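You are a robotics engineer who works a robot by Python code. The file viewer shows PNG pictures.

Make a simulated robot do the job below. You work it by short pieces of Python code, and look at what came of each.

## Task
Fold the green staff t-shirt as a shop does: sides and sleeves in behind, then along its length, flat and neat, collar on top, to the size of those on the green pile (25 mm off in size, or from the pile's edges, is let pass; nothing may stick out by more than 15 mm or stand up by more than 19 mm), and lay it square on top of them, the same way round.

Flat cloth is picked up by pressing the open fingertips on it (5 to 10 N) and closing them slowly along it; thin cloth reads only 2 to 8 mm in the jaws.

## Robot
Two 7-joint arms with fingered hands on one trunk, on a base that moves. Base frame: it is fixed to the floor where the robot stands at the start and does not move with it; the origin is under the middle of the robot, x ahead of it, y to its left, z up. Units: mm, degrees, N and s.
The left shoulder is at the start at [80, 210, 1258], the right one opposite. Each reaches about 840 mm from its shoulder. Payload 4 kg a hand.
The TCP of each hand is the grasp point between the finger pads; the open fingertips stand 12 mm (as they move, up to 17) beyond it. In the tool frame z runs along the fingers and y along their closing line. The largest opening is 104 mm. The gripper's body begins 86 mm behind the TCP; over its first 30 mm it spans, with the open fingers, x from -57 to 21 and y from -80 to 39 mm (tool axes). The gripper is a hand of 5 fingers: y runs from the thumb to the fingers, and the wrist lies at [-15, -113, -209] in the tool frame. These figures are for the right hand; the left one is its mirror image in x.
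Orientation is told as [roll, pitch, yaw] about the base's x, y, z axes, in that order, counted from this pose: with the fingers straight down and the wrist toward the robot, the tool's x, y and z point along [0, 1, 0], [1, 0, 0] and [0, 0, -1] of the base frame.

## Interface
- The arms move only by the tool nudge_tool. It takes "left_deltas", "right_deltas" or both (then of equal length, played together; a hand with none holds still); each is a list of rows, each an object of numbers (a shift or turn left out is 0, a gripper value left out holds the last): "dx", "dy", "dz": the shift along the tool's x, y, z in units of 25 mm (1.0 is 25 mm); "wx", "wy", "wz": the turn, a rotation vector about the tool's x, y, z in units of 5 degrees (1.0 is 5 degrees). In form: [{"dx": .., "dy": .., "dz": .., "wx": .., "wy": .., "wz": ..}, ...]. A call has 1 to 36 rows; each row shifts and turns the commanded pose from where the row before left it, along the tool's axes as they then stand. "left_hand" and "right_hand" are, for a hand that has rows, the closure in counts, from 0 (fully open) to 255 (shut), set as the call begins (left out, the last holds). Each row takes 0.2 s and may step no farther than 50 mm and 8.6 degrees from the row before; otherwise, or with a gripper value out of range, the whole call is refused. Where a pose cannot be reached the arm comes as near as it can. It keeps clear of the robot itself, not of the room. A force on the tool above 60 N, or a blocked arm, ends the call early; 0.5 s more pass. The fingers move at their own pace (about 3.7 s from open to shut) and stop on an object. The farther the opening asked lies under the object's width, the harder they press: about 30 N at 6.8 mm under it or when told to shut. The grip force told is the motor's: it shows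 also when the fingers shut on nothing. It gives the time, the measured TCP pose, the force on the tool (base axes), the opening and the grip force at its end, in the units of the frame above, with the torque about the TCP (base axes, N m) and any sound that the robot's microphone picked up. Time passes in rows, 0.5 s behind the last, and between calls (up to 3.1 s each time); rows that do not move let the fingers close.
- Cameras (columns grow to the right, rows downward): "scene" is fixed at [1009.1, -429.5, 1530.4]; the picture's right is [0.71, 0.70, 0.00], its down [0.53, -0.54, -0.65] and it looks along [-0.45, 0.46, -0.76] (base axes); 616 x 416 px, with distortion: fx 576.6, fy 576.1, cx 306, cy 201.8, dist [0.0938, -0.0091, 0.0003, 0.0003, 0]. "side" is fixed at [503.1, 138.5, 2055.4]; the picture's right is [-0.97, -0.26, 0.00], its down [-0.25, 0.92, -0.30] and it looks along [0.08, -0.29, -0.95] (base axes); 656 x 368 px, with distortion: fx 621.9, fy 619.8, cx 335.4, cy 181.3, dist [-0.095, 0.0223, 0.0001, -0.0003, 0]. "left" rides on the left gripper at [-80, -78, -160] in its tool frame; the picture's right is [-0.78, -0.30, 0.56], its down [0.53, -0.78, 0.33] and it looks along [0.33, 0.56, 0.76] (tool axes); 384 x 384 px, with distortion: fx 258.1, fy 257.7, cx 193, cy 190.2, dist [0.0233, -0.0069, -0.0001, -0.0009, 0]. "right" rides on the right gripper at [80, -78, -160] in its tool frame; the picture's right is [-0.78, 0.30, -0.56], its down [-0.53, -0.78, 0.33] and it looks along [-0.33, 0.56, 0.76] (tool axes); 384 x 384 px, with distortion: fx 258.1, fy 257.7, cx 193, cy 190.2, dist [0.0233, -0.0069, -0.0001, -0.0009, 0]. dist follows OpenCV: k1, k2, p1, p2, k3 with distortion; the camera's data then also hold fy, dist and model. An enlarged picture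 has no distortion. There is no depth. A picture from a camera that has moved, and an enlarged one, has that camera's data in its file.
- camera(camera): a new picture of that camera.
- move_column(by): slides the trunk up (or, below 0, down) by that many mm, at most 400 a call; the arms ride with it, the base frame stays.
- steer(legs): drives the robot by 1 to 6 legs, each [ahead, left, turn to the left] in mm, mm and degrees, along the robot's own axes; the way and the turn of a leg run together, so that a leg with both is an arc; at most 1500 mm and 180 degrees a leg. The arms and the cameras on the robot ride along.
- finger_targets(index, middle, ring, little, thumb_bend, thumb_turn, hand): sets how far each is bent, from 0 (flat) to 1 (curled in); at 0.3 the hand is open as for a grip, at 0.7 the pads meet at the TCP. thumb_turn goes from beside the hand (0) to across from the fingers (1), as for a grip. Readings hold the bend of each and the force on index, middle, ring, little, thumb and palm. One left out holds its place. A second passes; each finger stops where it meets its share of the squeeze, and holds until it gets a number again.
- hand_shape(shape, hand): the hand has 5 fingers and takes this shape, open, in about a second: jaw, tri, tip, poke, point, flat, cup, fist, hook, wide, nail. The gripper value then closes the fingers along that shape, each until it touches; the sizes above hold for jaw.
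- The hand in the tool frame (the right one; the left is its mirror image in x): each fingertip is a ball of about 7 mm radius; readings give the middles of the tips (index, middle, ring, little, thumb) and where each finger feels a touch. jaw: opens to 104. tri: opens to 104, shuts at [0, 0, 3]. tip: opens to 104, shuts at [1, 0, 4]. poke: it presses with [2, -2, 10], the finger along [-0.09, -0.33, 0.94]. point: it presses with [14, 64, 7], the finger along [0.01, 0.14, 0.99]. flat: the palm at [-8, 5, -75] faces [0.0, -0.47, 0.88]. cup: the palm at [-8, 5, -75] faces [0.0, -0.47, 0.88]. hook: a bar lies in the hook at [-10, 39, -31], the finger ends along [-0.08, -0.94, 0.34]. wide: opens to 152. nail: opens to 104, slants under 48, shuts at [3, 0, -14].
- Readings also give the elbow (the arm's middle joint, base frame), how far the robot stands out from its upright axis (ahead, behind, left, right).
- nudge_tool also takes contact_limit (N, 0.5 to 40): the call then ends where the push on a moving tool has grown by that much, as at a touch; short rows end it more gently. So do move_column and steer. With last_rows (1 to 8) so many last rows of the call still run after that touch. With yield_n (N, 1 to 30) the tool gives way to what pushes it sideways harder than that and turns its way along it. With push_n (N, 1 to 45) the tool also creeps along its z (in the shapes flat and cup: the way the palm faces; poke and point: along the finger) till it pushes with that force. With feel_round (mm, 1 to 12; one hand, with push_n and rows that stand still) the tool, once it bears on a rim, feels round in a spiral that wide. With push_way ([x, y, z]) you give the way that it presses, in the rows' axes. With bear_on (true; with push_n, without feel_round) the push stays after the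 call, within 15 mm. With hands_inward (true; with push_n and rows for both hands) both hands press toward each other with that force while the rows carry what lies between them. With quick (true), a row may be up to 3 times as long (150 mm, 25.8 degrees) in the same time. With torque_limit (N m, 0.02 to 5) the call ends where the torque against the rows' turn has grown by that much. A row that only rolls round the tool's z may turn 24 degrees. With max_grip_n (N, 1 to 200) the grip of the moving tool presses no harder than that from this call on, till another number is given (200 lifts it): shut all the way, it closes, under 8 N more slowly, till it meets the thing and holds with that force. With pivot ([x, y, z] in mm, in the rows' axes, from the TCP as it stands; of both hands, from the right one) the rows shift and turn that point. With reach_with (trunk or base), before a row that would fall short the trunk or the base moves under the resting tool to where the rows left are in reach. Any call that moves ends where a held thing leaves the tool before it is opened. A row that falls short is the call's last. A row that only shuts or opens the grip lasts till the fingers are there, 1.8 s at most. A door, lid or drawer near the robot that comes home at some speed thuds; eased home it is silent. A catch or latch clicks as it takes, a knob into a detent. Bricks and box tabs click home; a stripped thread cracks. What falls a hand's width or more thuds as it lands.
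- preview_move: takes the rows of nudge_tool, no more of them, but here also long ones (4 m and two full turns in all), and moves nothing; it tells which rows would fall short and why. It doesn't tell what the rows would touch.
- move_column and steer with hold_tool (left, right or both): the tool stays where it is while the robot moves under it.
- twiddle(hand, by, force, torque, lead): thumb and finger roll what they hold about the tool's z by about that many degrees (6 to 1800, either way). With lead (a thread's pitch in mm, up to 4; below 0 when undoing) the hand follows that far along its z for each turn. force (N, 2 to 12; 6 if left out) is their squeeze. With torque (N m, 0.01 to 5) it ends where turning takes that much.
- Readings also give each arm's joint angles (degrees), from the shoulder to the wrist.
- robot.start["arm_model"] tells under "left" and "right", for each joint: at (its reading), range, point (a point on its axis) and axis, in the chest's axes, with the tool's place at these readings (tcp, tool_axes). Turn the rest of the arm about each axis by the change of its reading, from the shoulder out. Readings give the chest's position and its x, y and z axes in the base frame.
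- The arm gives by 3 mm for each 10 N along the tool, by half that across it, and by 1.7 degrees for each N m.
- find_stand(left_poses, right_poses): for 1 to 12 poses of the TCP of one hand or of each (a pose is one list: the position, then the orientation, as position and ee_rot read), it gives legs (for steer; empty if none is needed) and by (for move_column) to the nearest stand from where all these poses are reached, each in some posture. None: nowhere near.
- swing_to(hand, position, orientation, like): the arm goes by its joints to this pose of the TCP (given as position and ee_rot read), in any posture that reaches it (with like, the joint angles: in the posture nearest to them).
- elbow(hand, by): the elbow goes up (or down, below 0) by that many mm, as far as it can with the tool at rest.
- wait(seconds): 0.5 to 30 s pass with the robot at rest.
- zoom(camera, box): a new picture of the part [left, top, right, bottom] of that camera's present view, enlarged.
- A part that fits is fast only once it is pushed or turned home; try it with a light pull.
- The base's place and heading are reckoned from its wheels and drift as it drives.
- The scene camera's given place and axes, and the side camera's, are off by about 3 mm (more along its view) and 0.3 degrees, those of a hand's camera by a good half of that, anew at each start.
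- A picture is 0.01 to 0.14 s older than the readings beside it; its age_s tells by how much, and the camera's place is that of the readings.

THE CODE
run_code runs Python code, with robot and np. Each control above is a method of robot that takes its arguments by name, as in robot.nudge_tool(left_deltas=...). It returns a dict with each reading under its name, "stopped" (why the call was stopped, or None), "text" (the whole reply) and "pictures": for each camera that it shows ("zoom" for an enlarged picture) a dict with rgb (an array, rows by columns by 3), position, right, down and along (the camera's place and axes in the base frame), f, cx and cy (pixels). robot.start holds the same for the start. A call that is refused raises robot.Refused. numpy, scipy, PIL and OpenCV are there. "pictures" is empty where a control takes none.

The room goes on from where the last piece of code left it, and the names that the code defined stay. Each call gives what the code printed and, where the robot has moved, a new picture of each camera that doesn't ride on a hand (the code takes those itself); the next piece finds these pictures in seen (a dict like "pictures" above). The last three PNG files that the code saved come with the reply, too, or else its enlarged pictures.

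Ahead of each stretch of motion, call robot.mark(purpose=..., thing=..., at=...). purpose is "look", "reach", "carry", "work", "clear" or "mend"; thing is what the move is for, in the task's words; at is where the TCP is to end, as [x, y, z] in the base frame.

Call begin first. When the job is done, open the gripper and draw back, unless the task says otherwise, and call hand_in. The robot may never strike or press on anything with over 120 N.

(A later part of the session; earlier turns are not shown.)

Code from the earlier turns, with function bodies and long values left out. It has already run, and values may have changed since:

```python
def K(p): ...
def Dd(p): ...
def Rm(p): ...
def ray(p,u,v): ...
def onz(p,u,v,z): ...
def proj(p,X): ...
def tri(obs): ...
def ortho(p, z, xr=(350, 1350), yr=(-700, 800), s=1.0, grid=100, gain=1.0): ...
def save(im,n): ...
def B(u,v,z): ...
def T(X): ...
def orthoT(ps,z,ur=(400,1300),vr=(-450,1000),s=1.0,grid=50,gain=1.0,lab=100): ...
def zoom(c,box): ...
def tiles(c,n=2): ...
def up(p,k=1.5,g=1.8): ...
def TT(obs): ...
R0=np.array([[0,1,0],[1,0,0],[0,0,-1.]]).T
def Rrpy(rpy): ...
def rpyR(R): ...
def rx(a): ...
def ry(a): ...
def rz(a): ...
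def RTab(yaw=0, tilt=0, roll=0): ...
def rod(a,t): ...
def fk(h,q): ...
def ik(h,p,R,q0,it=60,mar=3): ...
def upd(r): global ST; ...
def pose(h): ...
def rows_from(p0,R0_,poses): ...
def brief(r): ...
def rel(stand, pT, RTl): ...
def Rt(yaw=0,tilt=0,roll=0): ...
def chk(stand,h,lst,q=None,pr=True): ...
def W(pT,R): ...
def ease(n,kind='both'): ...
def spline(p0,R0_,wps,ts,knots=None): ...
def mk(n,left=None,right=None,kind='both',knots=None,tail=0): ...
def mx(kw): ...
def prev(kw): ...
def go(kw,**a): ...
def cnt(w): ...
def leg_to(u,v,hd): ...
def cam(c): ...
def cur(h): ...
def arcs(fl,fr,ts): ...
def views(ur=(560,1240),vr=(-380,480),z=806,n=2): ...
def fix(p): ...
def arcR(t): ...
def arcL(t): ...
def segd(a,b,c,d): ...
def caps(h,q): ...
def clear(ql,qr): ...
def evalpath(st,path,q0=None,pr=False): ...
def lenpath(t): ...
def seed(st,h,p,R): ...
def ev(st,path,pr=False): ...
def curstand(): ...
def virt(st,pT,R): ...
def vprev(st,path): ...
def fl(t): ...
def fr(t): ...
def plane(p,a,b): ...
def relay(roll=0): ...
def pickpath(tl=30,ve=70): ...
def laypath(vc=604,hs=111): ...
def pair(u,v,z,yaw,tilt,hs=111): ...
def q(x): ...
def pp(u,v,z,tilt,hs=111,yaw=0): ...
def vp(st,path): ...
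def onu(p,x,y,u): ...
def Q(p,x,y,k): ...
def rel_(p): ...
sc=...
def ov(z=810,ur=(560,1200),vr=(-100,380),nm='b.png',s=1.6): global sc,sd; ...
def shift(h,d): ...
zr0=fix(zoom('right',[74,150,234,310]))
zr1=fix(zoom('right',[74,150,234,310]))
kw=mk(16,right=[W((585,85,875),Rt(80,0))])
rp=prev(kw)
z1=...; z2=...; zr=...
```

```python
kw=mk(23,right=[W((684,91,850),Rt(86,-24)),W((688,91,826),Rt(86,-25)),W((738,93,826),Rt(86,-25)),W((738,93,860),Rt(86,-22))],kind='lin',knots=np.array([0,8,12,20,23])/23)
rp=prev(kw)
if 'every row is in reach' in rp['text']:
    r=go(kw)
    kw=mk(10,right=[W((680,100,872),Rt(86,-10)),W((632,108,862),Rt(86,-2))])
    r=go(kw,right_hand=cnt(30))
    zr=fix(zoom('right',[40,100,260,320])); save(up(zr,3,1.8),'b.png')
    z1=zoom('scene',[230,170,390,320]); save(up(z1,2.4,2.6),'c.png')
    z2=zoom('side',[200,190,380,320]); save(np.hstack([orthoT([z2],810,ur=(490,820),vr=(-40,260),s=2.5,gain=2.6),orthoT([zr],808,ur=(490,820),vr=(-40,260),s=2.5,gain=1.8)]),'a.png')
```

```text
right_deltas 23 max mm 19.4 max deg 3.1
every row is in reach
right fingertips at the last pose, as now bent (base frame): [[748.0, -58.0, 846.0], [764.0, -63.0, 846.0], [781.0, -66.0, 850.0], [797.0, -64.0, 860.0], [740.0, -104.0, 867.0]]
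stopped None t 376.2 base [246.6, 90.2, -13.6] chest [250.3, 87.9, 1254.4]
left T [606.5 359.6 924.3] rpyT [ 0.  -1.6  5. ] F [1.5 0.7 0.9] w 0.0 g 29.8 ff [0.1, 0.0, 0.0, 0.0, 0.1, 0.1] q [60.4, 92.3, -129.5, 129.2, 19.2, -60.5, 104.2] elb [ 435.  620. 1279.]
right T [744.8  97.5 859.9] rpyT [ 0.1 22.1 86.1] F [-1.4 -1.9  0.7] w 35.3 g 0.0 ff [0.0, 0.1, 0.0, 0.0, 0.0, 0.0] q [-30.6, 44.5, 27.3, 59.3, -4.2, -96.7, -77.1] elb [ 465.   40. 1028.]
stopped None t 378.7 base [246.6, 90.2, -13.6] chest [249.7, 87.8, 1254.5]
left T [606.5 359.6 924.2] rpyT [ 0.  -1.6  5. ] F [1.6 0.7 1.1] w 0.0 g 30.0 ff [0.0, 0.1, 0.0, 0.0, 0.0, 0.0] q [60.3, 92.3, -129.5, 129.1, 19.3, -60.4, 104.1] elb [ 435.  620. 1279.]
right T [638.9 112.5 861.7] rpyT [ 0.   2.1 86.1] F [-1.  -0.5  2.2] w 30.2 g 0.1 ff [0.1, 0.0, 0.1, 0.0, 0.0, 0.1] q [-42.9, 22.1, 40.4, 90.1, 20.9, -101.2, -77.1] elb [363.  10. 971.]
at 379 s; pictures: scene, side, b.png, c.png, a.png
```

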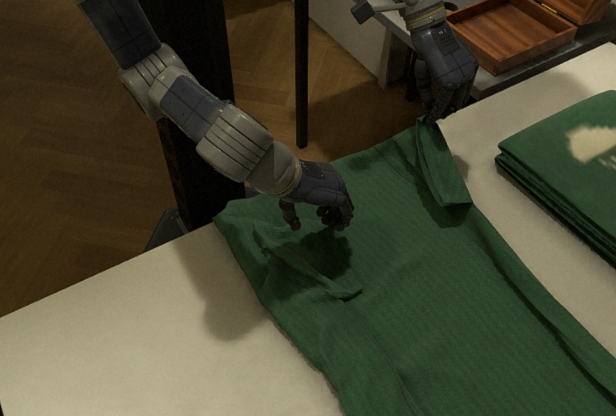

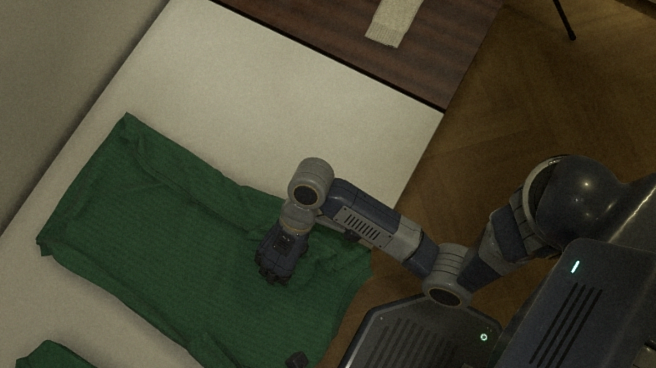

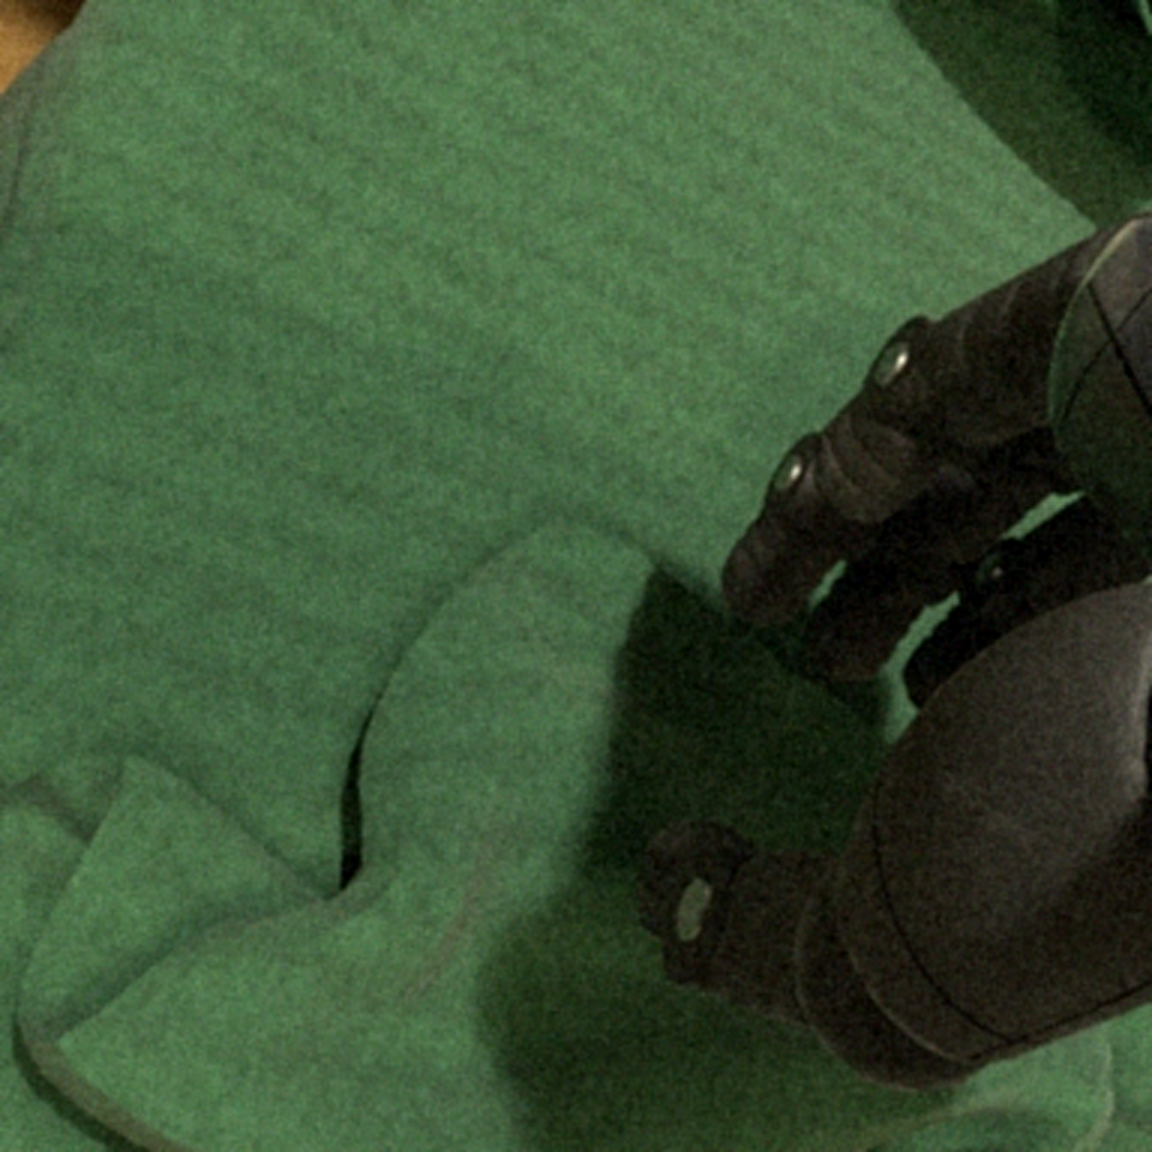

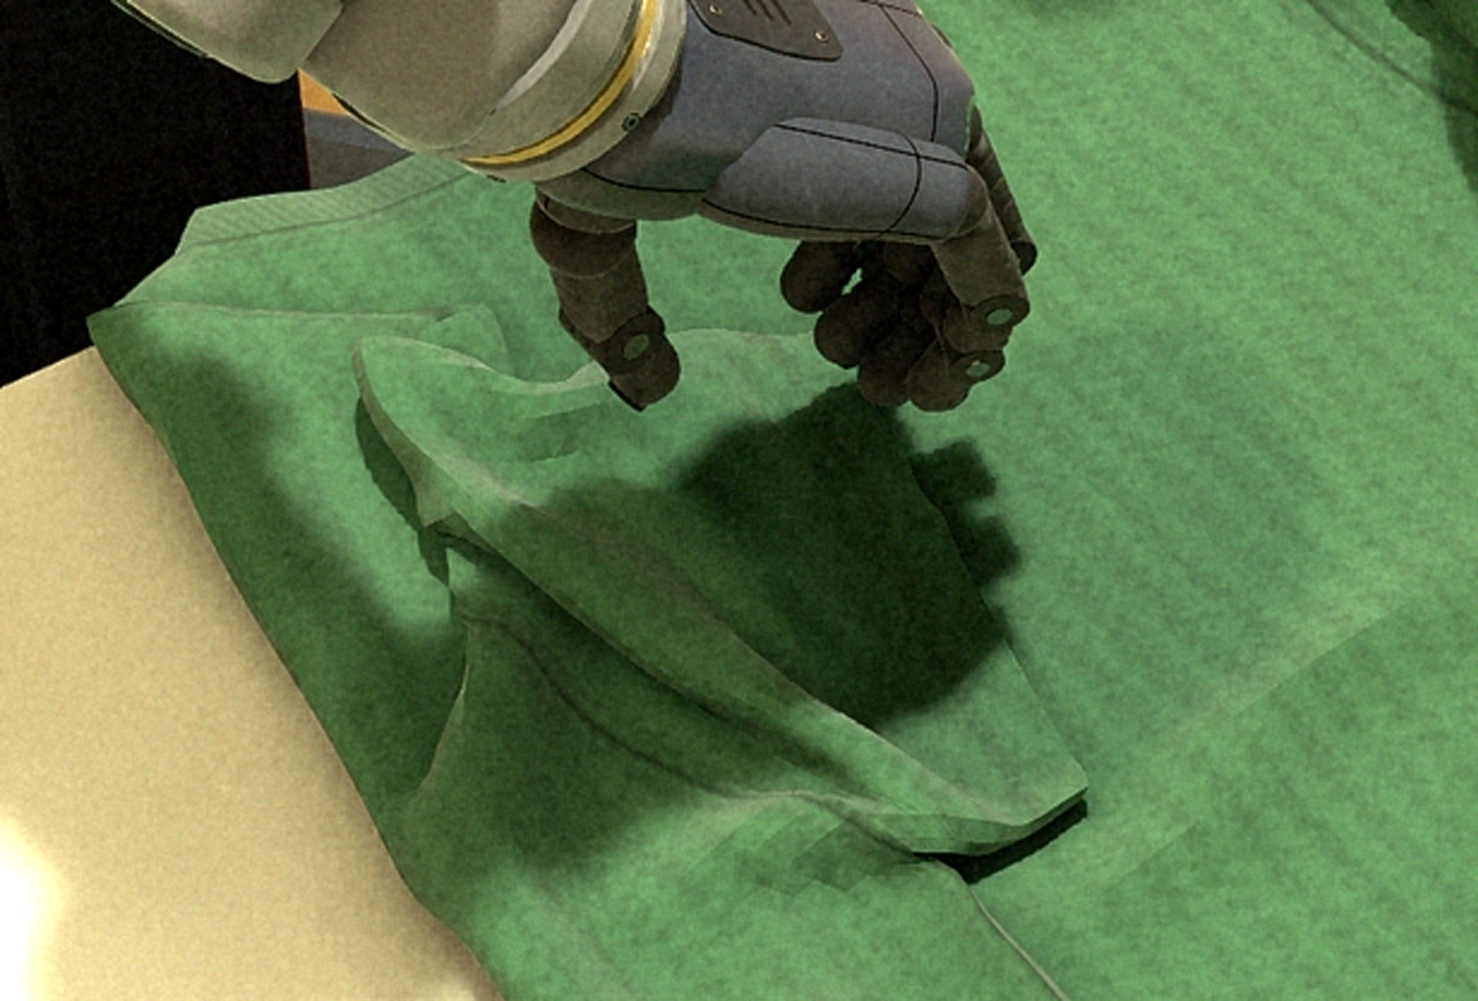

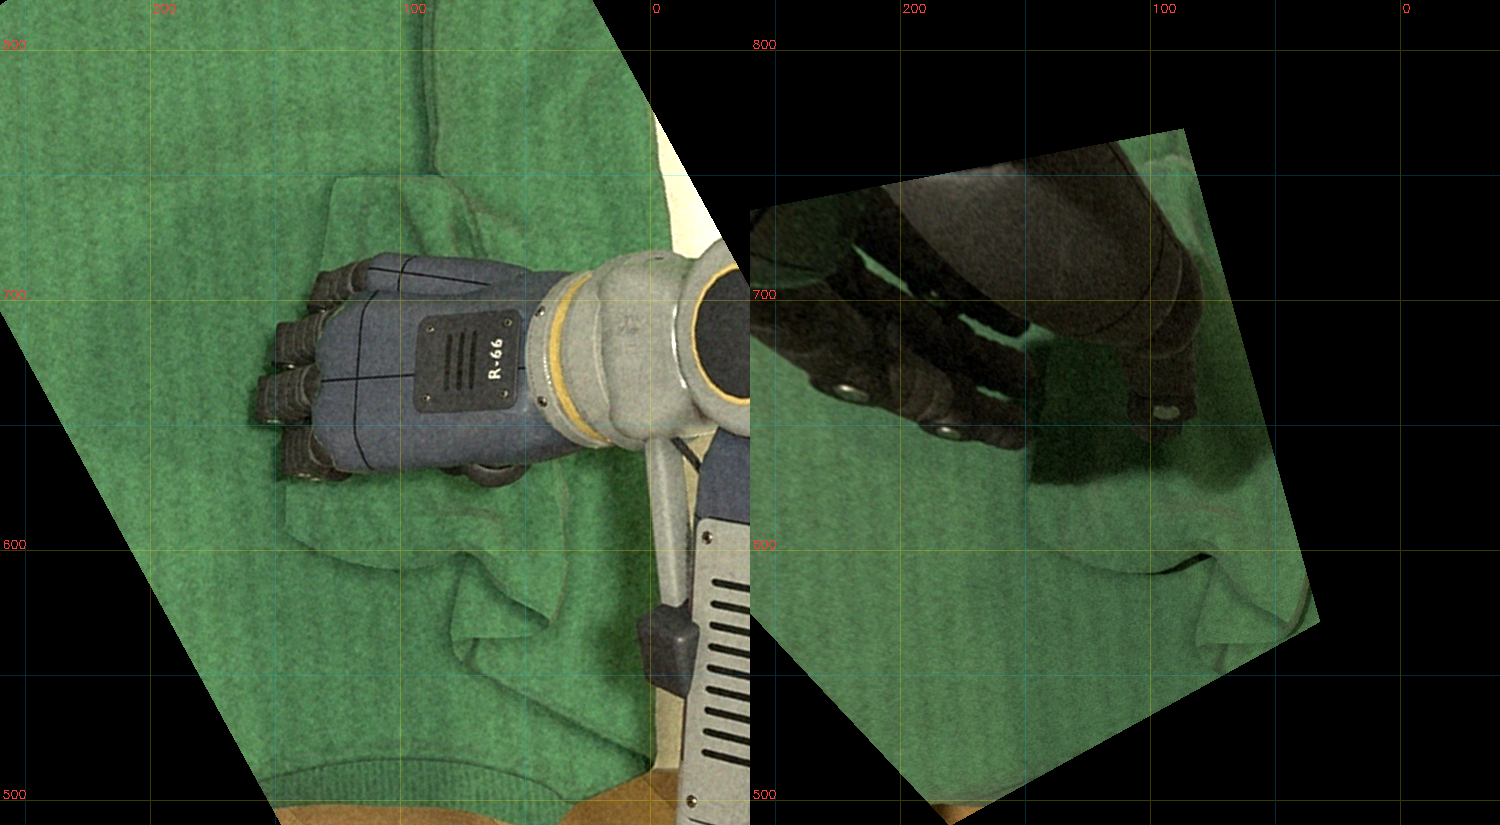

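```python
import linecache
ov(z=808,ur=(430,1200),vr=(-100,480),s=1.3)
pr=cam('right'); pl=cam('left')
save(np.hstack([up(pl,2,1.6),up(pr,2,1.6)]),'c.png')
s1=cam('scene'); s2=cam('side')
a=up(s1,1.5,1.6); b=up(s2,1.5,1.8)
H_=max(a.shape[0],b.shape[0])
pad=lambda x: np.pad(x,((0,H_-x.shape[0]),(0,0),(0,0)))
save(np.hstack([pad(a),pad(b)]),'a.png')
print(cur('left'),cur('right'))
print(curstand())
print(R0)
```

```text
(array([599.54800729, 354.60802946, 924.2       ]), array([[-0.08715574,  0.9958063 ,  0.02781539],
       [ 0.9961947 ,  0.08712176,  0.00243353],
       [ 0.        ,  0.02792164, -0.99961012]])) (array([631.8648642, 107.4777991, 861.7      ]), array([[-0.99768428,  0.06796961, -0.00249233],
       [ 0.06801529,  0.99701423, -0.03655885],
       [ 0.        , -0.03664371, -0.99932839]]))
(np.float64(211.4757641408159), np.float64(140.65692734328357), 0.0, 1254.5)
[[ 0.  1.  0.]
 [ 1.  0.  0.]
 [ 0.  0. -1.]]
at 379 s; pictures: b.png, c.png, a.png
```

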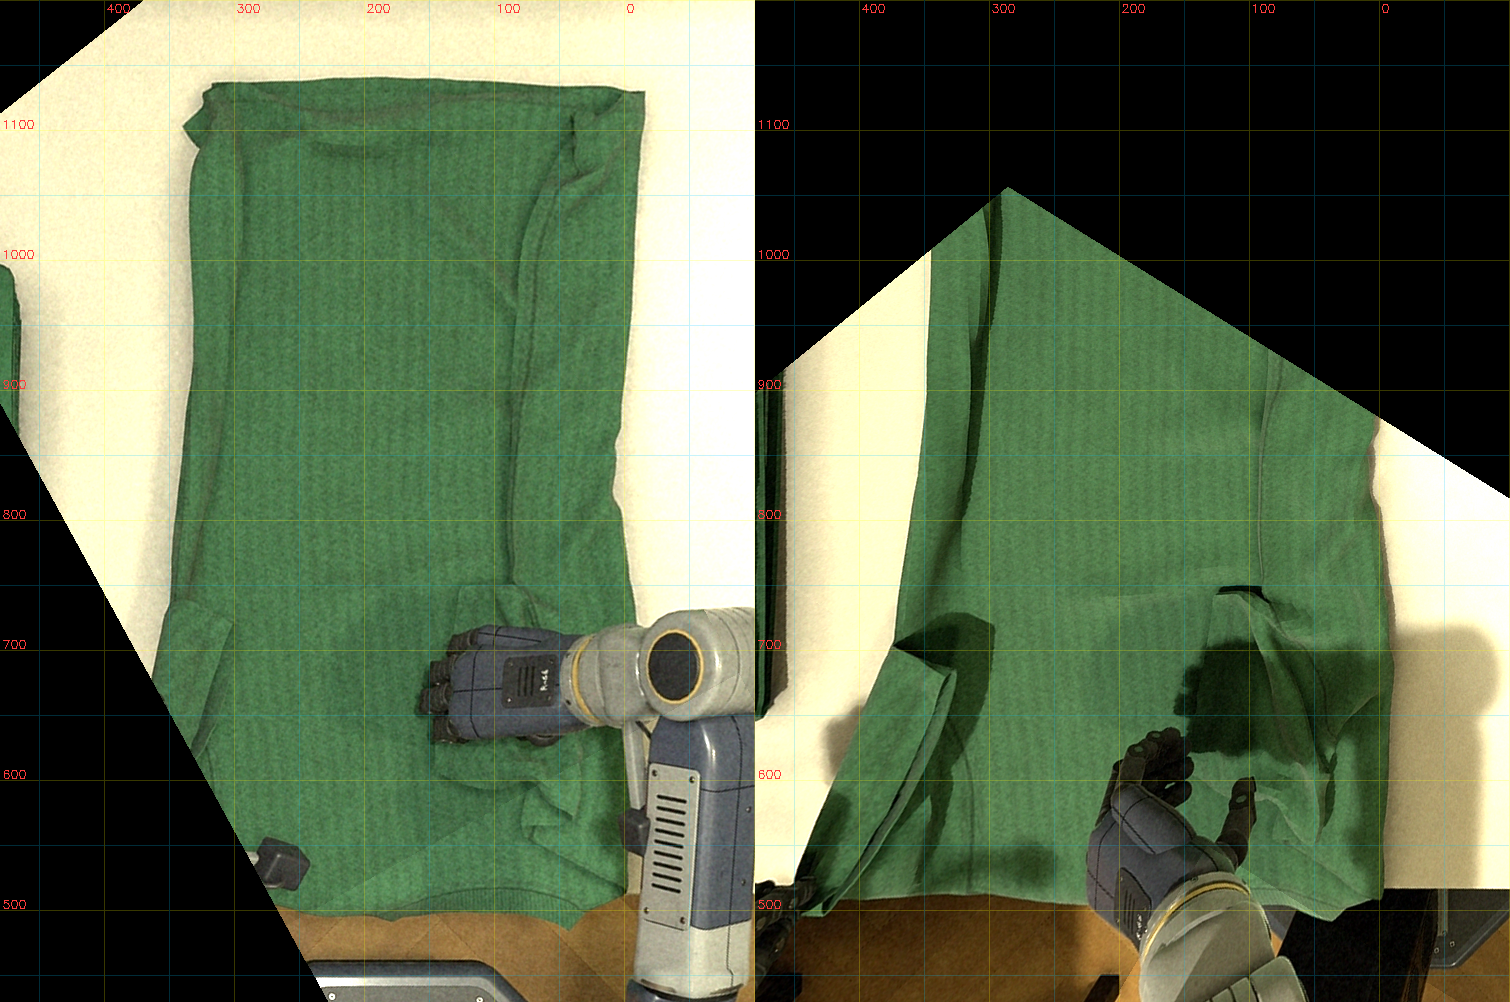

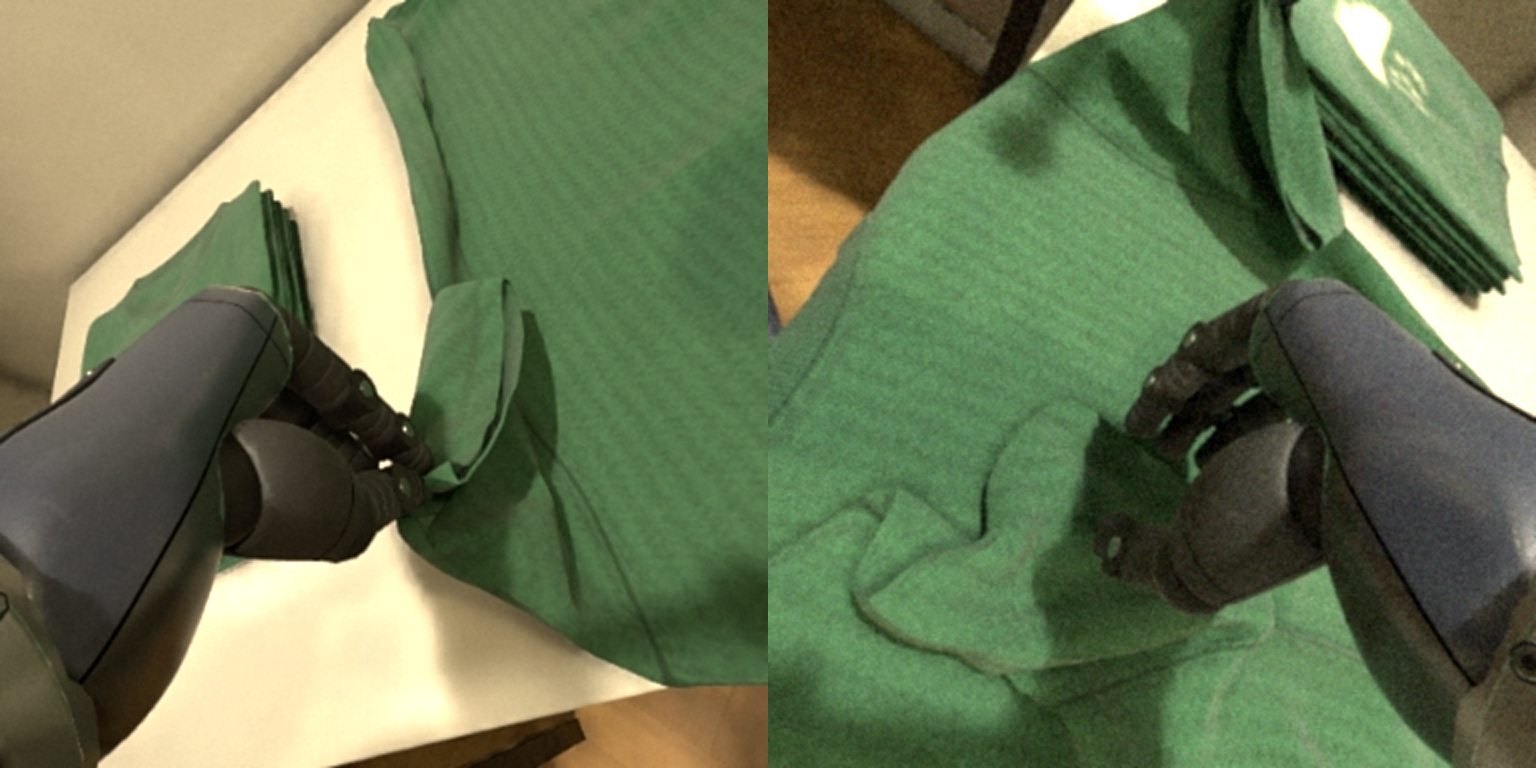

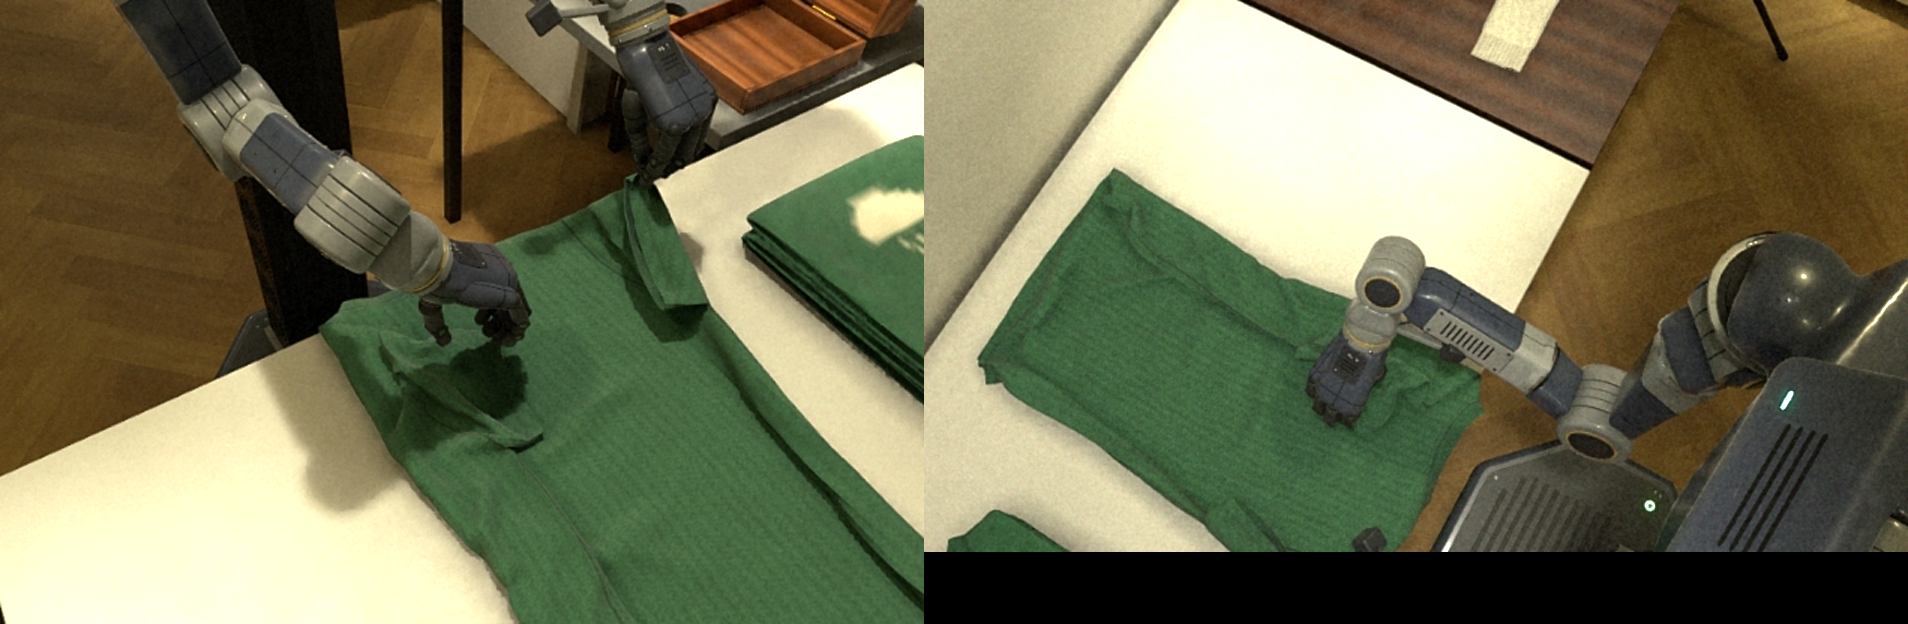

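```python
ks=sorted([k for k in linecache.cache if k.startswith('code')],key=lambda s:int(s[4:]))
print(ks[-14:])
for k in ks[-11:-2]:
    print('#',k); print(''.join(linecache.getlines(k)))
rt=tiles('right',2)
save(np.hstack([orthoT([fix(p) for p in rt],807,ur=(520,780),vr=(-20,240),s=3,gain=2.0,grid=20,lab=20),orthoT(sc,807,ur=(520,780),vr=(-20,240),s=3,gain=2.6,grid=20,lab=20)]),'a.png')
```

```text
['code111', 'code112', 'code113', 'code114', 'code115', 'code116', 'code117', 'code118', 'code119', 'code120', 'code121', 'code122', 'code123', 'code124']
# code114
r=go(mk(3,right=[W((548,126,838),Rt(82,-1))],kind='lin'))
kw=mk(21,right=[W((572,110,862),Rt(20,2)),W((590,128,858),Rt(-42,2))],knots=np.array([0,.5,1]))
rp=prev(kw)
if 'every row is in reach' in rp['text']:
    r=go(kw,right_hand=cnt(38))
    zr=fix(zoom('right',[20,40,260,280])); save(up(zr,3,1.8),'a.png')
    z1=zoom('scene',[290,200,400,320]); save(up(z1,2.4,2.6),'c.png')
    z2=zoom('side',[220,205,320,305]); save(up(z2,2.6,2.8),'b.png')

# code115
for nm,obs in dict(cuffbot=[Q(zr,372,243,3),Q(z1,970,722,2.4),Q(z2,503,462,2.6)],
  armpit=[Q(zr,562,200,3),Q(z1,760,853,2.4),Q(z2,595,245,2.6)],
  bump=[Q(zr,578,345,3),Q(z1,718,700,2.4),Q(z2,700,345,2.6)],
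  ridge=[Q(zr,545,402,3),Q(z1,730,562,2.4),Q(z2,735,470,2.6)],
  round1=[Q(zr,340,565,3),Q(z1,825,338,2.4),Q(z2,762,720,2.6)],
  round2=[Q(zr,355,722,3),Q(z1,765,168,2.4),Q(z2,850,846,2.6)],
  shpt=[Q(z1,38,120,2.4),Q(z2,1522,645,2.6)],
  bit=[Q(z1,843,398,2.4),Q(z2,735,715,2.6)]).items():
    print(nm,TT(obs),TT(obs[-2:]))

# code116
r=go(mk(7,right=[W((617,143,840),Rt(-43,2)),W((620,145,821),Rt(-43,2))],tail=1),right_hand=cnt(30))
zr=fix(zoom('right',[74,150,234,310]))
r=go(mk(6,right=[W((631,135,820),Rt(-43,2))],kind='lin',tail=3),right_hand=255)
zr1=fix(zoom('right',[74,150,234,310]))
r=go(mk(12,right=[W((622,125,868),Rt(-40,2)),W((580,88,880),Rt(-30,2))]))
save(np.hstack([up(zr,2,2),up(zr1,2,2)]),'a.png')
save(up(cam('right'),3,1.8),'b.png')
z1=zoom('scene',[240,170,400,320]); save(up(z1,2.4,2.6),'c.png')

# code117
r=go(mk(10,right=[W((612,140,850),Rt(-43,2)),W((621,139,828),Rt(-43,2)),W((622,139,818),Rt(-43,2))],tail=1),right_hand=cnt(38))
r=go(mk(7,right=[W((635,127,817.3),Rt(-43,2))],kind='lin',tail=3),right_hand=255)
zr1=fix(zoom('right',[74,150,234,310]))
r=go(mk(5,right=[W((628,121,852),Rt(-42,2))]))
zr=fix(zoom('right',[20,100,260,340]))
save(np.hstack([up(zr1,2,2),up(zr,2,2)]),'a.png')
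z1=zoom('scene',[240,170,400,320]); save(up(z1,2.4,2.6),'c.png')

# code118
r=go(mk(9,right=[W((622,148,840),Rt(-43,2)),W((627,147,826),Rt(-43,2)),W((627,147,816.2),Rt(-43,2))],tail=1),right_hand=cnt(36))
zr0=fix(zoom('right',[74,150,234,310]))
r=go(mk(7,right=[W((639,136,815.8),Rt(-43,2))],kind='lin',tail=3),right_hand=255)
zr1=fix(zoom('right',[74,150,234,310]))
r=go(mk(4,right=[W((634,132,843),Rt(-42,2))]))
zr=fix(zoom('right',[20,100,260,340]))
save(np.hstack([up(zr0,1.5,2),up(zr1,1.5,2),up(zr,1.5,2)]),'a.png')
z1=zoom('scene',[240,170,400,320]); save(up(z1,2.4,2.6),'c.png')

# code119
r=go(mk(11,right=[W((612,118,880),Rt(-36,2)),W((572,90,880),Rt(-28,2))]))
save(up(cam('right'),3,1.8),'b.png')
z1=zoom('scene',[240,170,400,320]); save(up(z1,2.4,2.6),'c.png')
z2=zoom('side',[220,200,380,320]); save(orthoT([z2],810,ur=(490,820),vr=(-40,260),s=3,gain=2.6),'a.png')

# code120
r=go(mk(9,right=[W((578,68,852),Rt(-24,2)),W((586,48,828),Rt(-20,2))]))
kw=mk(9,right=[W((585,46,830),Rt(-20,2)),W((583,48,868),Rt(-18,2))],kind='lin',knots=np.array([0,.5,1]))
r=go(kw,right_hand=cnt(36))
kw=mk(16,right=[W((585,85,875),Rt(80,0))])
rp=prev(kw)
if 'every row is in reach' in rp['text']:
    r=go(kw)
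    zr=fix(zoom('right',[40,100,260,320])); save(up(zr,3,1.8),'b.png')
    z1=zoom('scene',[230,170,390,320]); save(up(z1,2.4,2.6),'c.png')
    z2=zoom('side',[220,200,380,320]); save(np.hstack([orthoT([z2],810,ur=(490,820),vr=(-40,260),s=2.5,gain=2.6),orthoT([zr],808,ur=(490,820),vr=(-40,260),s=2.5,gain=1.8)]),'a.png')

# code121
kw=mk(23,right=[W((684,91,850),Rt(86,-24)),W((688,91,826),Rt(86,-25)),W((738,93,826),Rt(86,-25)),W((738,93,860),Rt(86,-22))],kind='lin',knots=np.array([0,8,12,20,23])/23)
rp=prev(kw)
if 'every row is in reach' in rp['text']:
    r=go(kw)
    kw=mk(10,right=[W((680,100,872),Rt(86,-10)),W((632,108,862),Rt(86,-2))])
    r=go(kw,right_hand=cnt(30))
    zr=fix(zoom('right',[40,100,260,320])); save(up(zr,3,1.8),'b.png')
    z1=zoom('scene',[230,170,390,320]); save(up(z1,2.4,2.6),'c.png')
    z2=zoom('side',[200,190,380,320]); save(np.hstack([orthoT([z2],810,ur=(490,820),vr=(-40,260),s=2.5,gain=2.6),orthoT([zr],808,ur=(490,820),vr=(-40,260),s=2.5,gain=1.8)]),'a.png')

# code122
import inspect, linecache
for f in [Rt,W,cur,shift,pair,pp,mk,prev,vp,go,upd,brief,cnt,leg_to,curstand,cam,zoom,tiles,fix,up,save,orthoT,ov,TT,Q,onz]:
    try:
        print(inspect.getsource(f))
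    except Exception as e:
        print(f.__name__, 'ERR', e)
at 379 s; pictures: a.png
```

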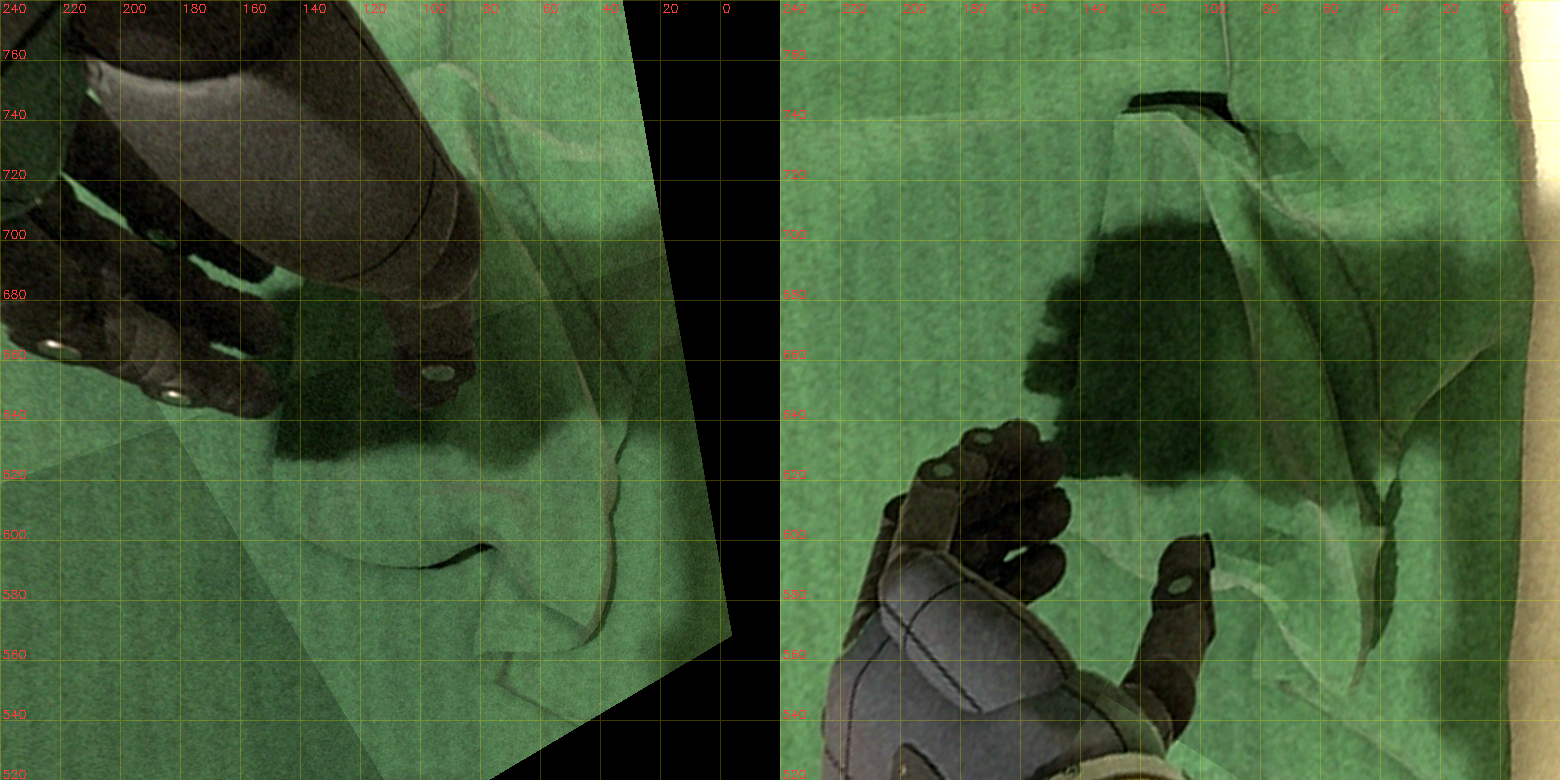

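```python
robot.mark(purpose='mend',thing='right sleeve of the green t-shirt',at=W((618,137,816),Rt(86,-2))[0].tolist())
r=go(mk(7,right=[W((619,134,836),Rt(86,-2)),W((618,137,824),Rt(86,-2)),W((618,137,816.2),Rt(86,-2))],tail=1))
zr0=fix(zoom('right',[74,150,234,310]))
r=go(mk(7,right=[W((617,122,815.8),Rt(86,-2))],kind='lin',tail=3),right_hand=255)
zr1=fix(zoom('right',[74,150,234,310]))
r=go(mk(4,right=[W((619,134,842),Rt(83,-2))]))
zr=fix(zoom('right',[20,100,260,340]))
save(np.hstack([up(zr0,1.5,2),up(zr1,1.5,2),up(zr,1.5,2)]),'a.png')
z1=zoom('scene',[230,170,400,320]); save(up(z1,2.4,2.6),'c.png')
```

```text
stopped None t 380.6 base [246.5, 90.2, -13.6] chest [249.6, 87.9, 1254.5]
left T [606.5 359.6 924.2] rpyT [ 0.  -1.6  5. ] F [1.5 0.7 1. ] w 0.0 g 29.9 ff [0.0, 0.0, 0.0, 0.1, 0.1, 0.0] q [60.3, 92.3, -129.5, 129.1, 19.3, -60.5, 104.1] elb [ 435.  620. 1279.]
right T [625.2 142.7 816.2] rpyT [ 0.   2.1 86.1] F [-2.6 -0.3  0.1] w 30.2 g 0.1 ff [0.0, 0.0, 0.0, 0.0, 0.0, 0.1] q [-47.9, 17.5, 39.0, 85.4, 23.0, -90.5, -75.0] elb [340.  -3. 964.]
stopped None t 382.7 base [246.5, 90.2, -13.6] chest [249.6, 87.9, 1254.5]
left T [606.5 359.6 924.2] rpyT [ 0.  -1.6  5. ] F [1.5 0.7 1. ] w 0.0 g 29.6 ff [0.0, 0.0, 0.0, 0.1, 0.1, 0.1] q [60.3, 92.3, -129.5, 129.0, 19.3, -60.4, 104.1] elb [ 435.  620. 1279.]
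right T [624.  127.5 816.2] rpyT [ 0.   2.1 86.1] F [-1.4  0.3  0.8] w 0.0 g 29.9 ff [0.0, 0.1, 0.0, 0.0, 0.0, 0.0] q [-46.4, 16.5, 39.5, 86.6, 23.8, -91.8, -76.5] elb [338.  -8. 963.]
stopped None t 383.9 base [246.5, 90.2, -13.6] chest [249.7, 87.9, 1254.5]
left T [606.6 359.6 924.2] rpyT [ 0.  -1.6  5. ] F [1.5 0.8 0.9] w 0.0 g 29.6 ff [0.0, 0.1, 0.0, 0.0, 0.1, 0.0] q [60.3, 92.3, -129.5, 129.1, 19.3, -60.5, 104.1] elb [ 435.  620. 1279.]
right T [626.1 138.7 841.5] rpyT [ 0.1  2.  82.9] F [-1.6 -0.4  1.7] w 0.0 g 30.5 ff [0.1, 0.1, 0.0, 0.0, 0.1, 0.0] q [-47.7, 17.8, 38.7, 90.1, 22.6, -93.3, -70.3] elb [341.  -3. 964.]
at 384 s; pictures: scene, side, a.png, c.png
```

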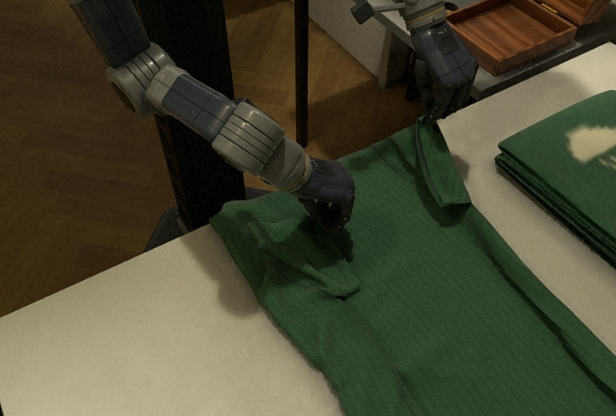

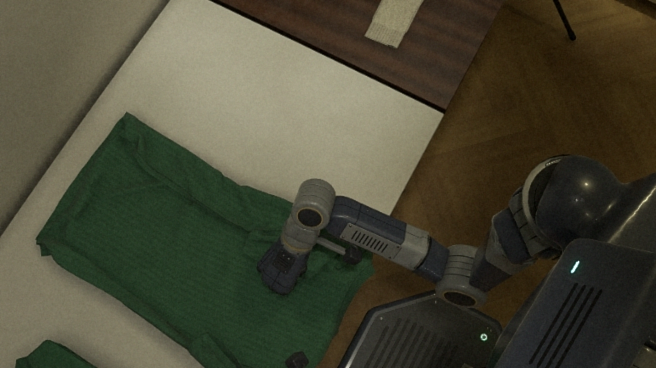

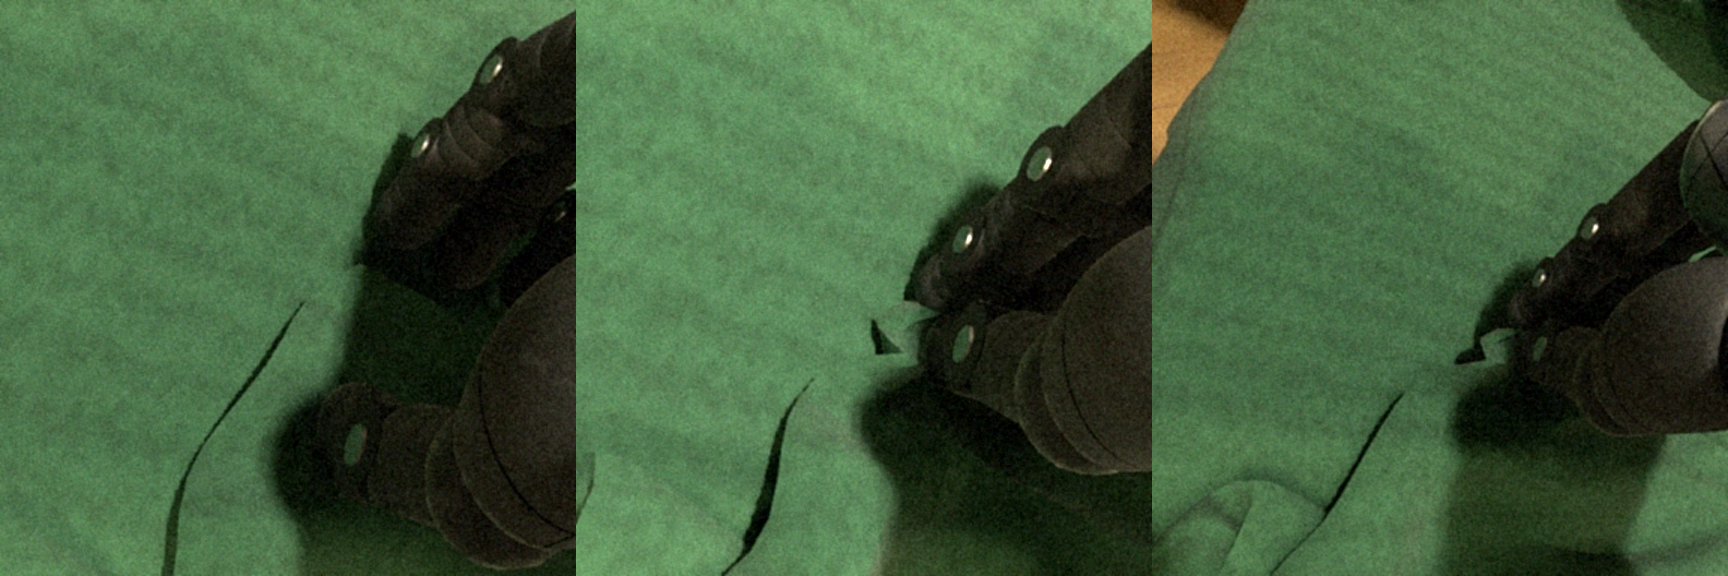

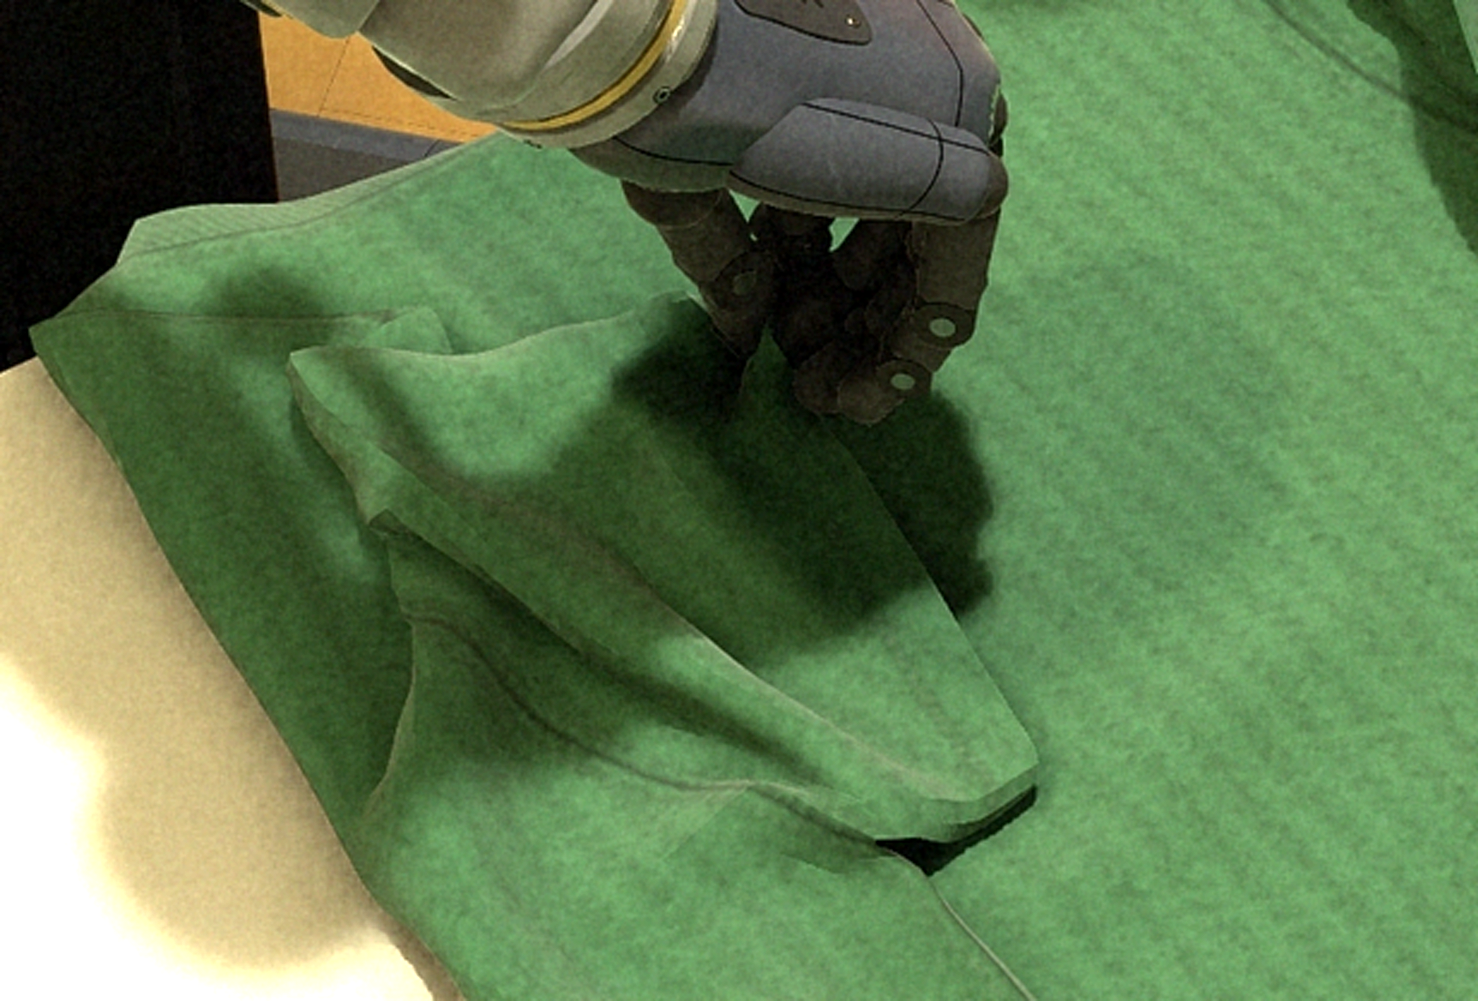

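```python
robot.mark(purpose='mend',thing='right sleeve of the green t-shirt',at=W((637,185,842),Rt(62,-2))[0].tolist())
r=go(mk(9,right=[W((626,160,848),Rt(72,-2)),W((637,185,842),Rt(62,-2))]))
zr=fix(zoom('right',[0,100,384,384])); save(up(zr,2.5,1.8),'b.png')
z1=zoom('scene',[200,150,420,340]); save(up(z1,2.4,2.6),'c.png')
z2=zoom('side',[200,180,400,340]); save(np.hstack([orthoT([z2],810,ur=(470,820),vr=(-40,280),s=2.4,gain=2.6),orthoT([z1],810,ur=(470,820),vr=(-40,280),s=2.4,gain=2.6)]),'a.png')
```

```text
stopped None t 386.0 base [246.5, 90.2, -13.6] chest [249.9, 88.1, 1254.3]
left T [606.7 359.8 924.2] rpyT [ 0.  -1.6  5. ] F [1.6 0.8 0.8] w 0.0 g 29.7 ff [0.0, 0.0, 0.0, 0.0, 0.0, 0.0] q [60.3, 92.3, -129.5, 129.1, 19.3, -60.5, 104.1] elb [ 435.  620. 1279.]
right T [643.9 190.7 842.3] rpyT [ 0.1  1.8 61.7] F [-2.4  0.1  0. ] w 0.0 g 30.4 ff [0.0, 0.1, 0.0, 0.0, 0.1, 0.0] q [-58.1, 18.1, 39.1, 89.9, 12.7, -78.1, -43.8] elb [330.   6. 964.]
at 386 s; pictures: scene, side, b.png, c.png, a.png
```

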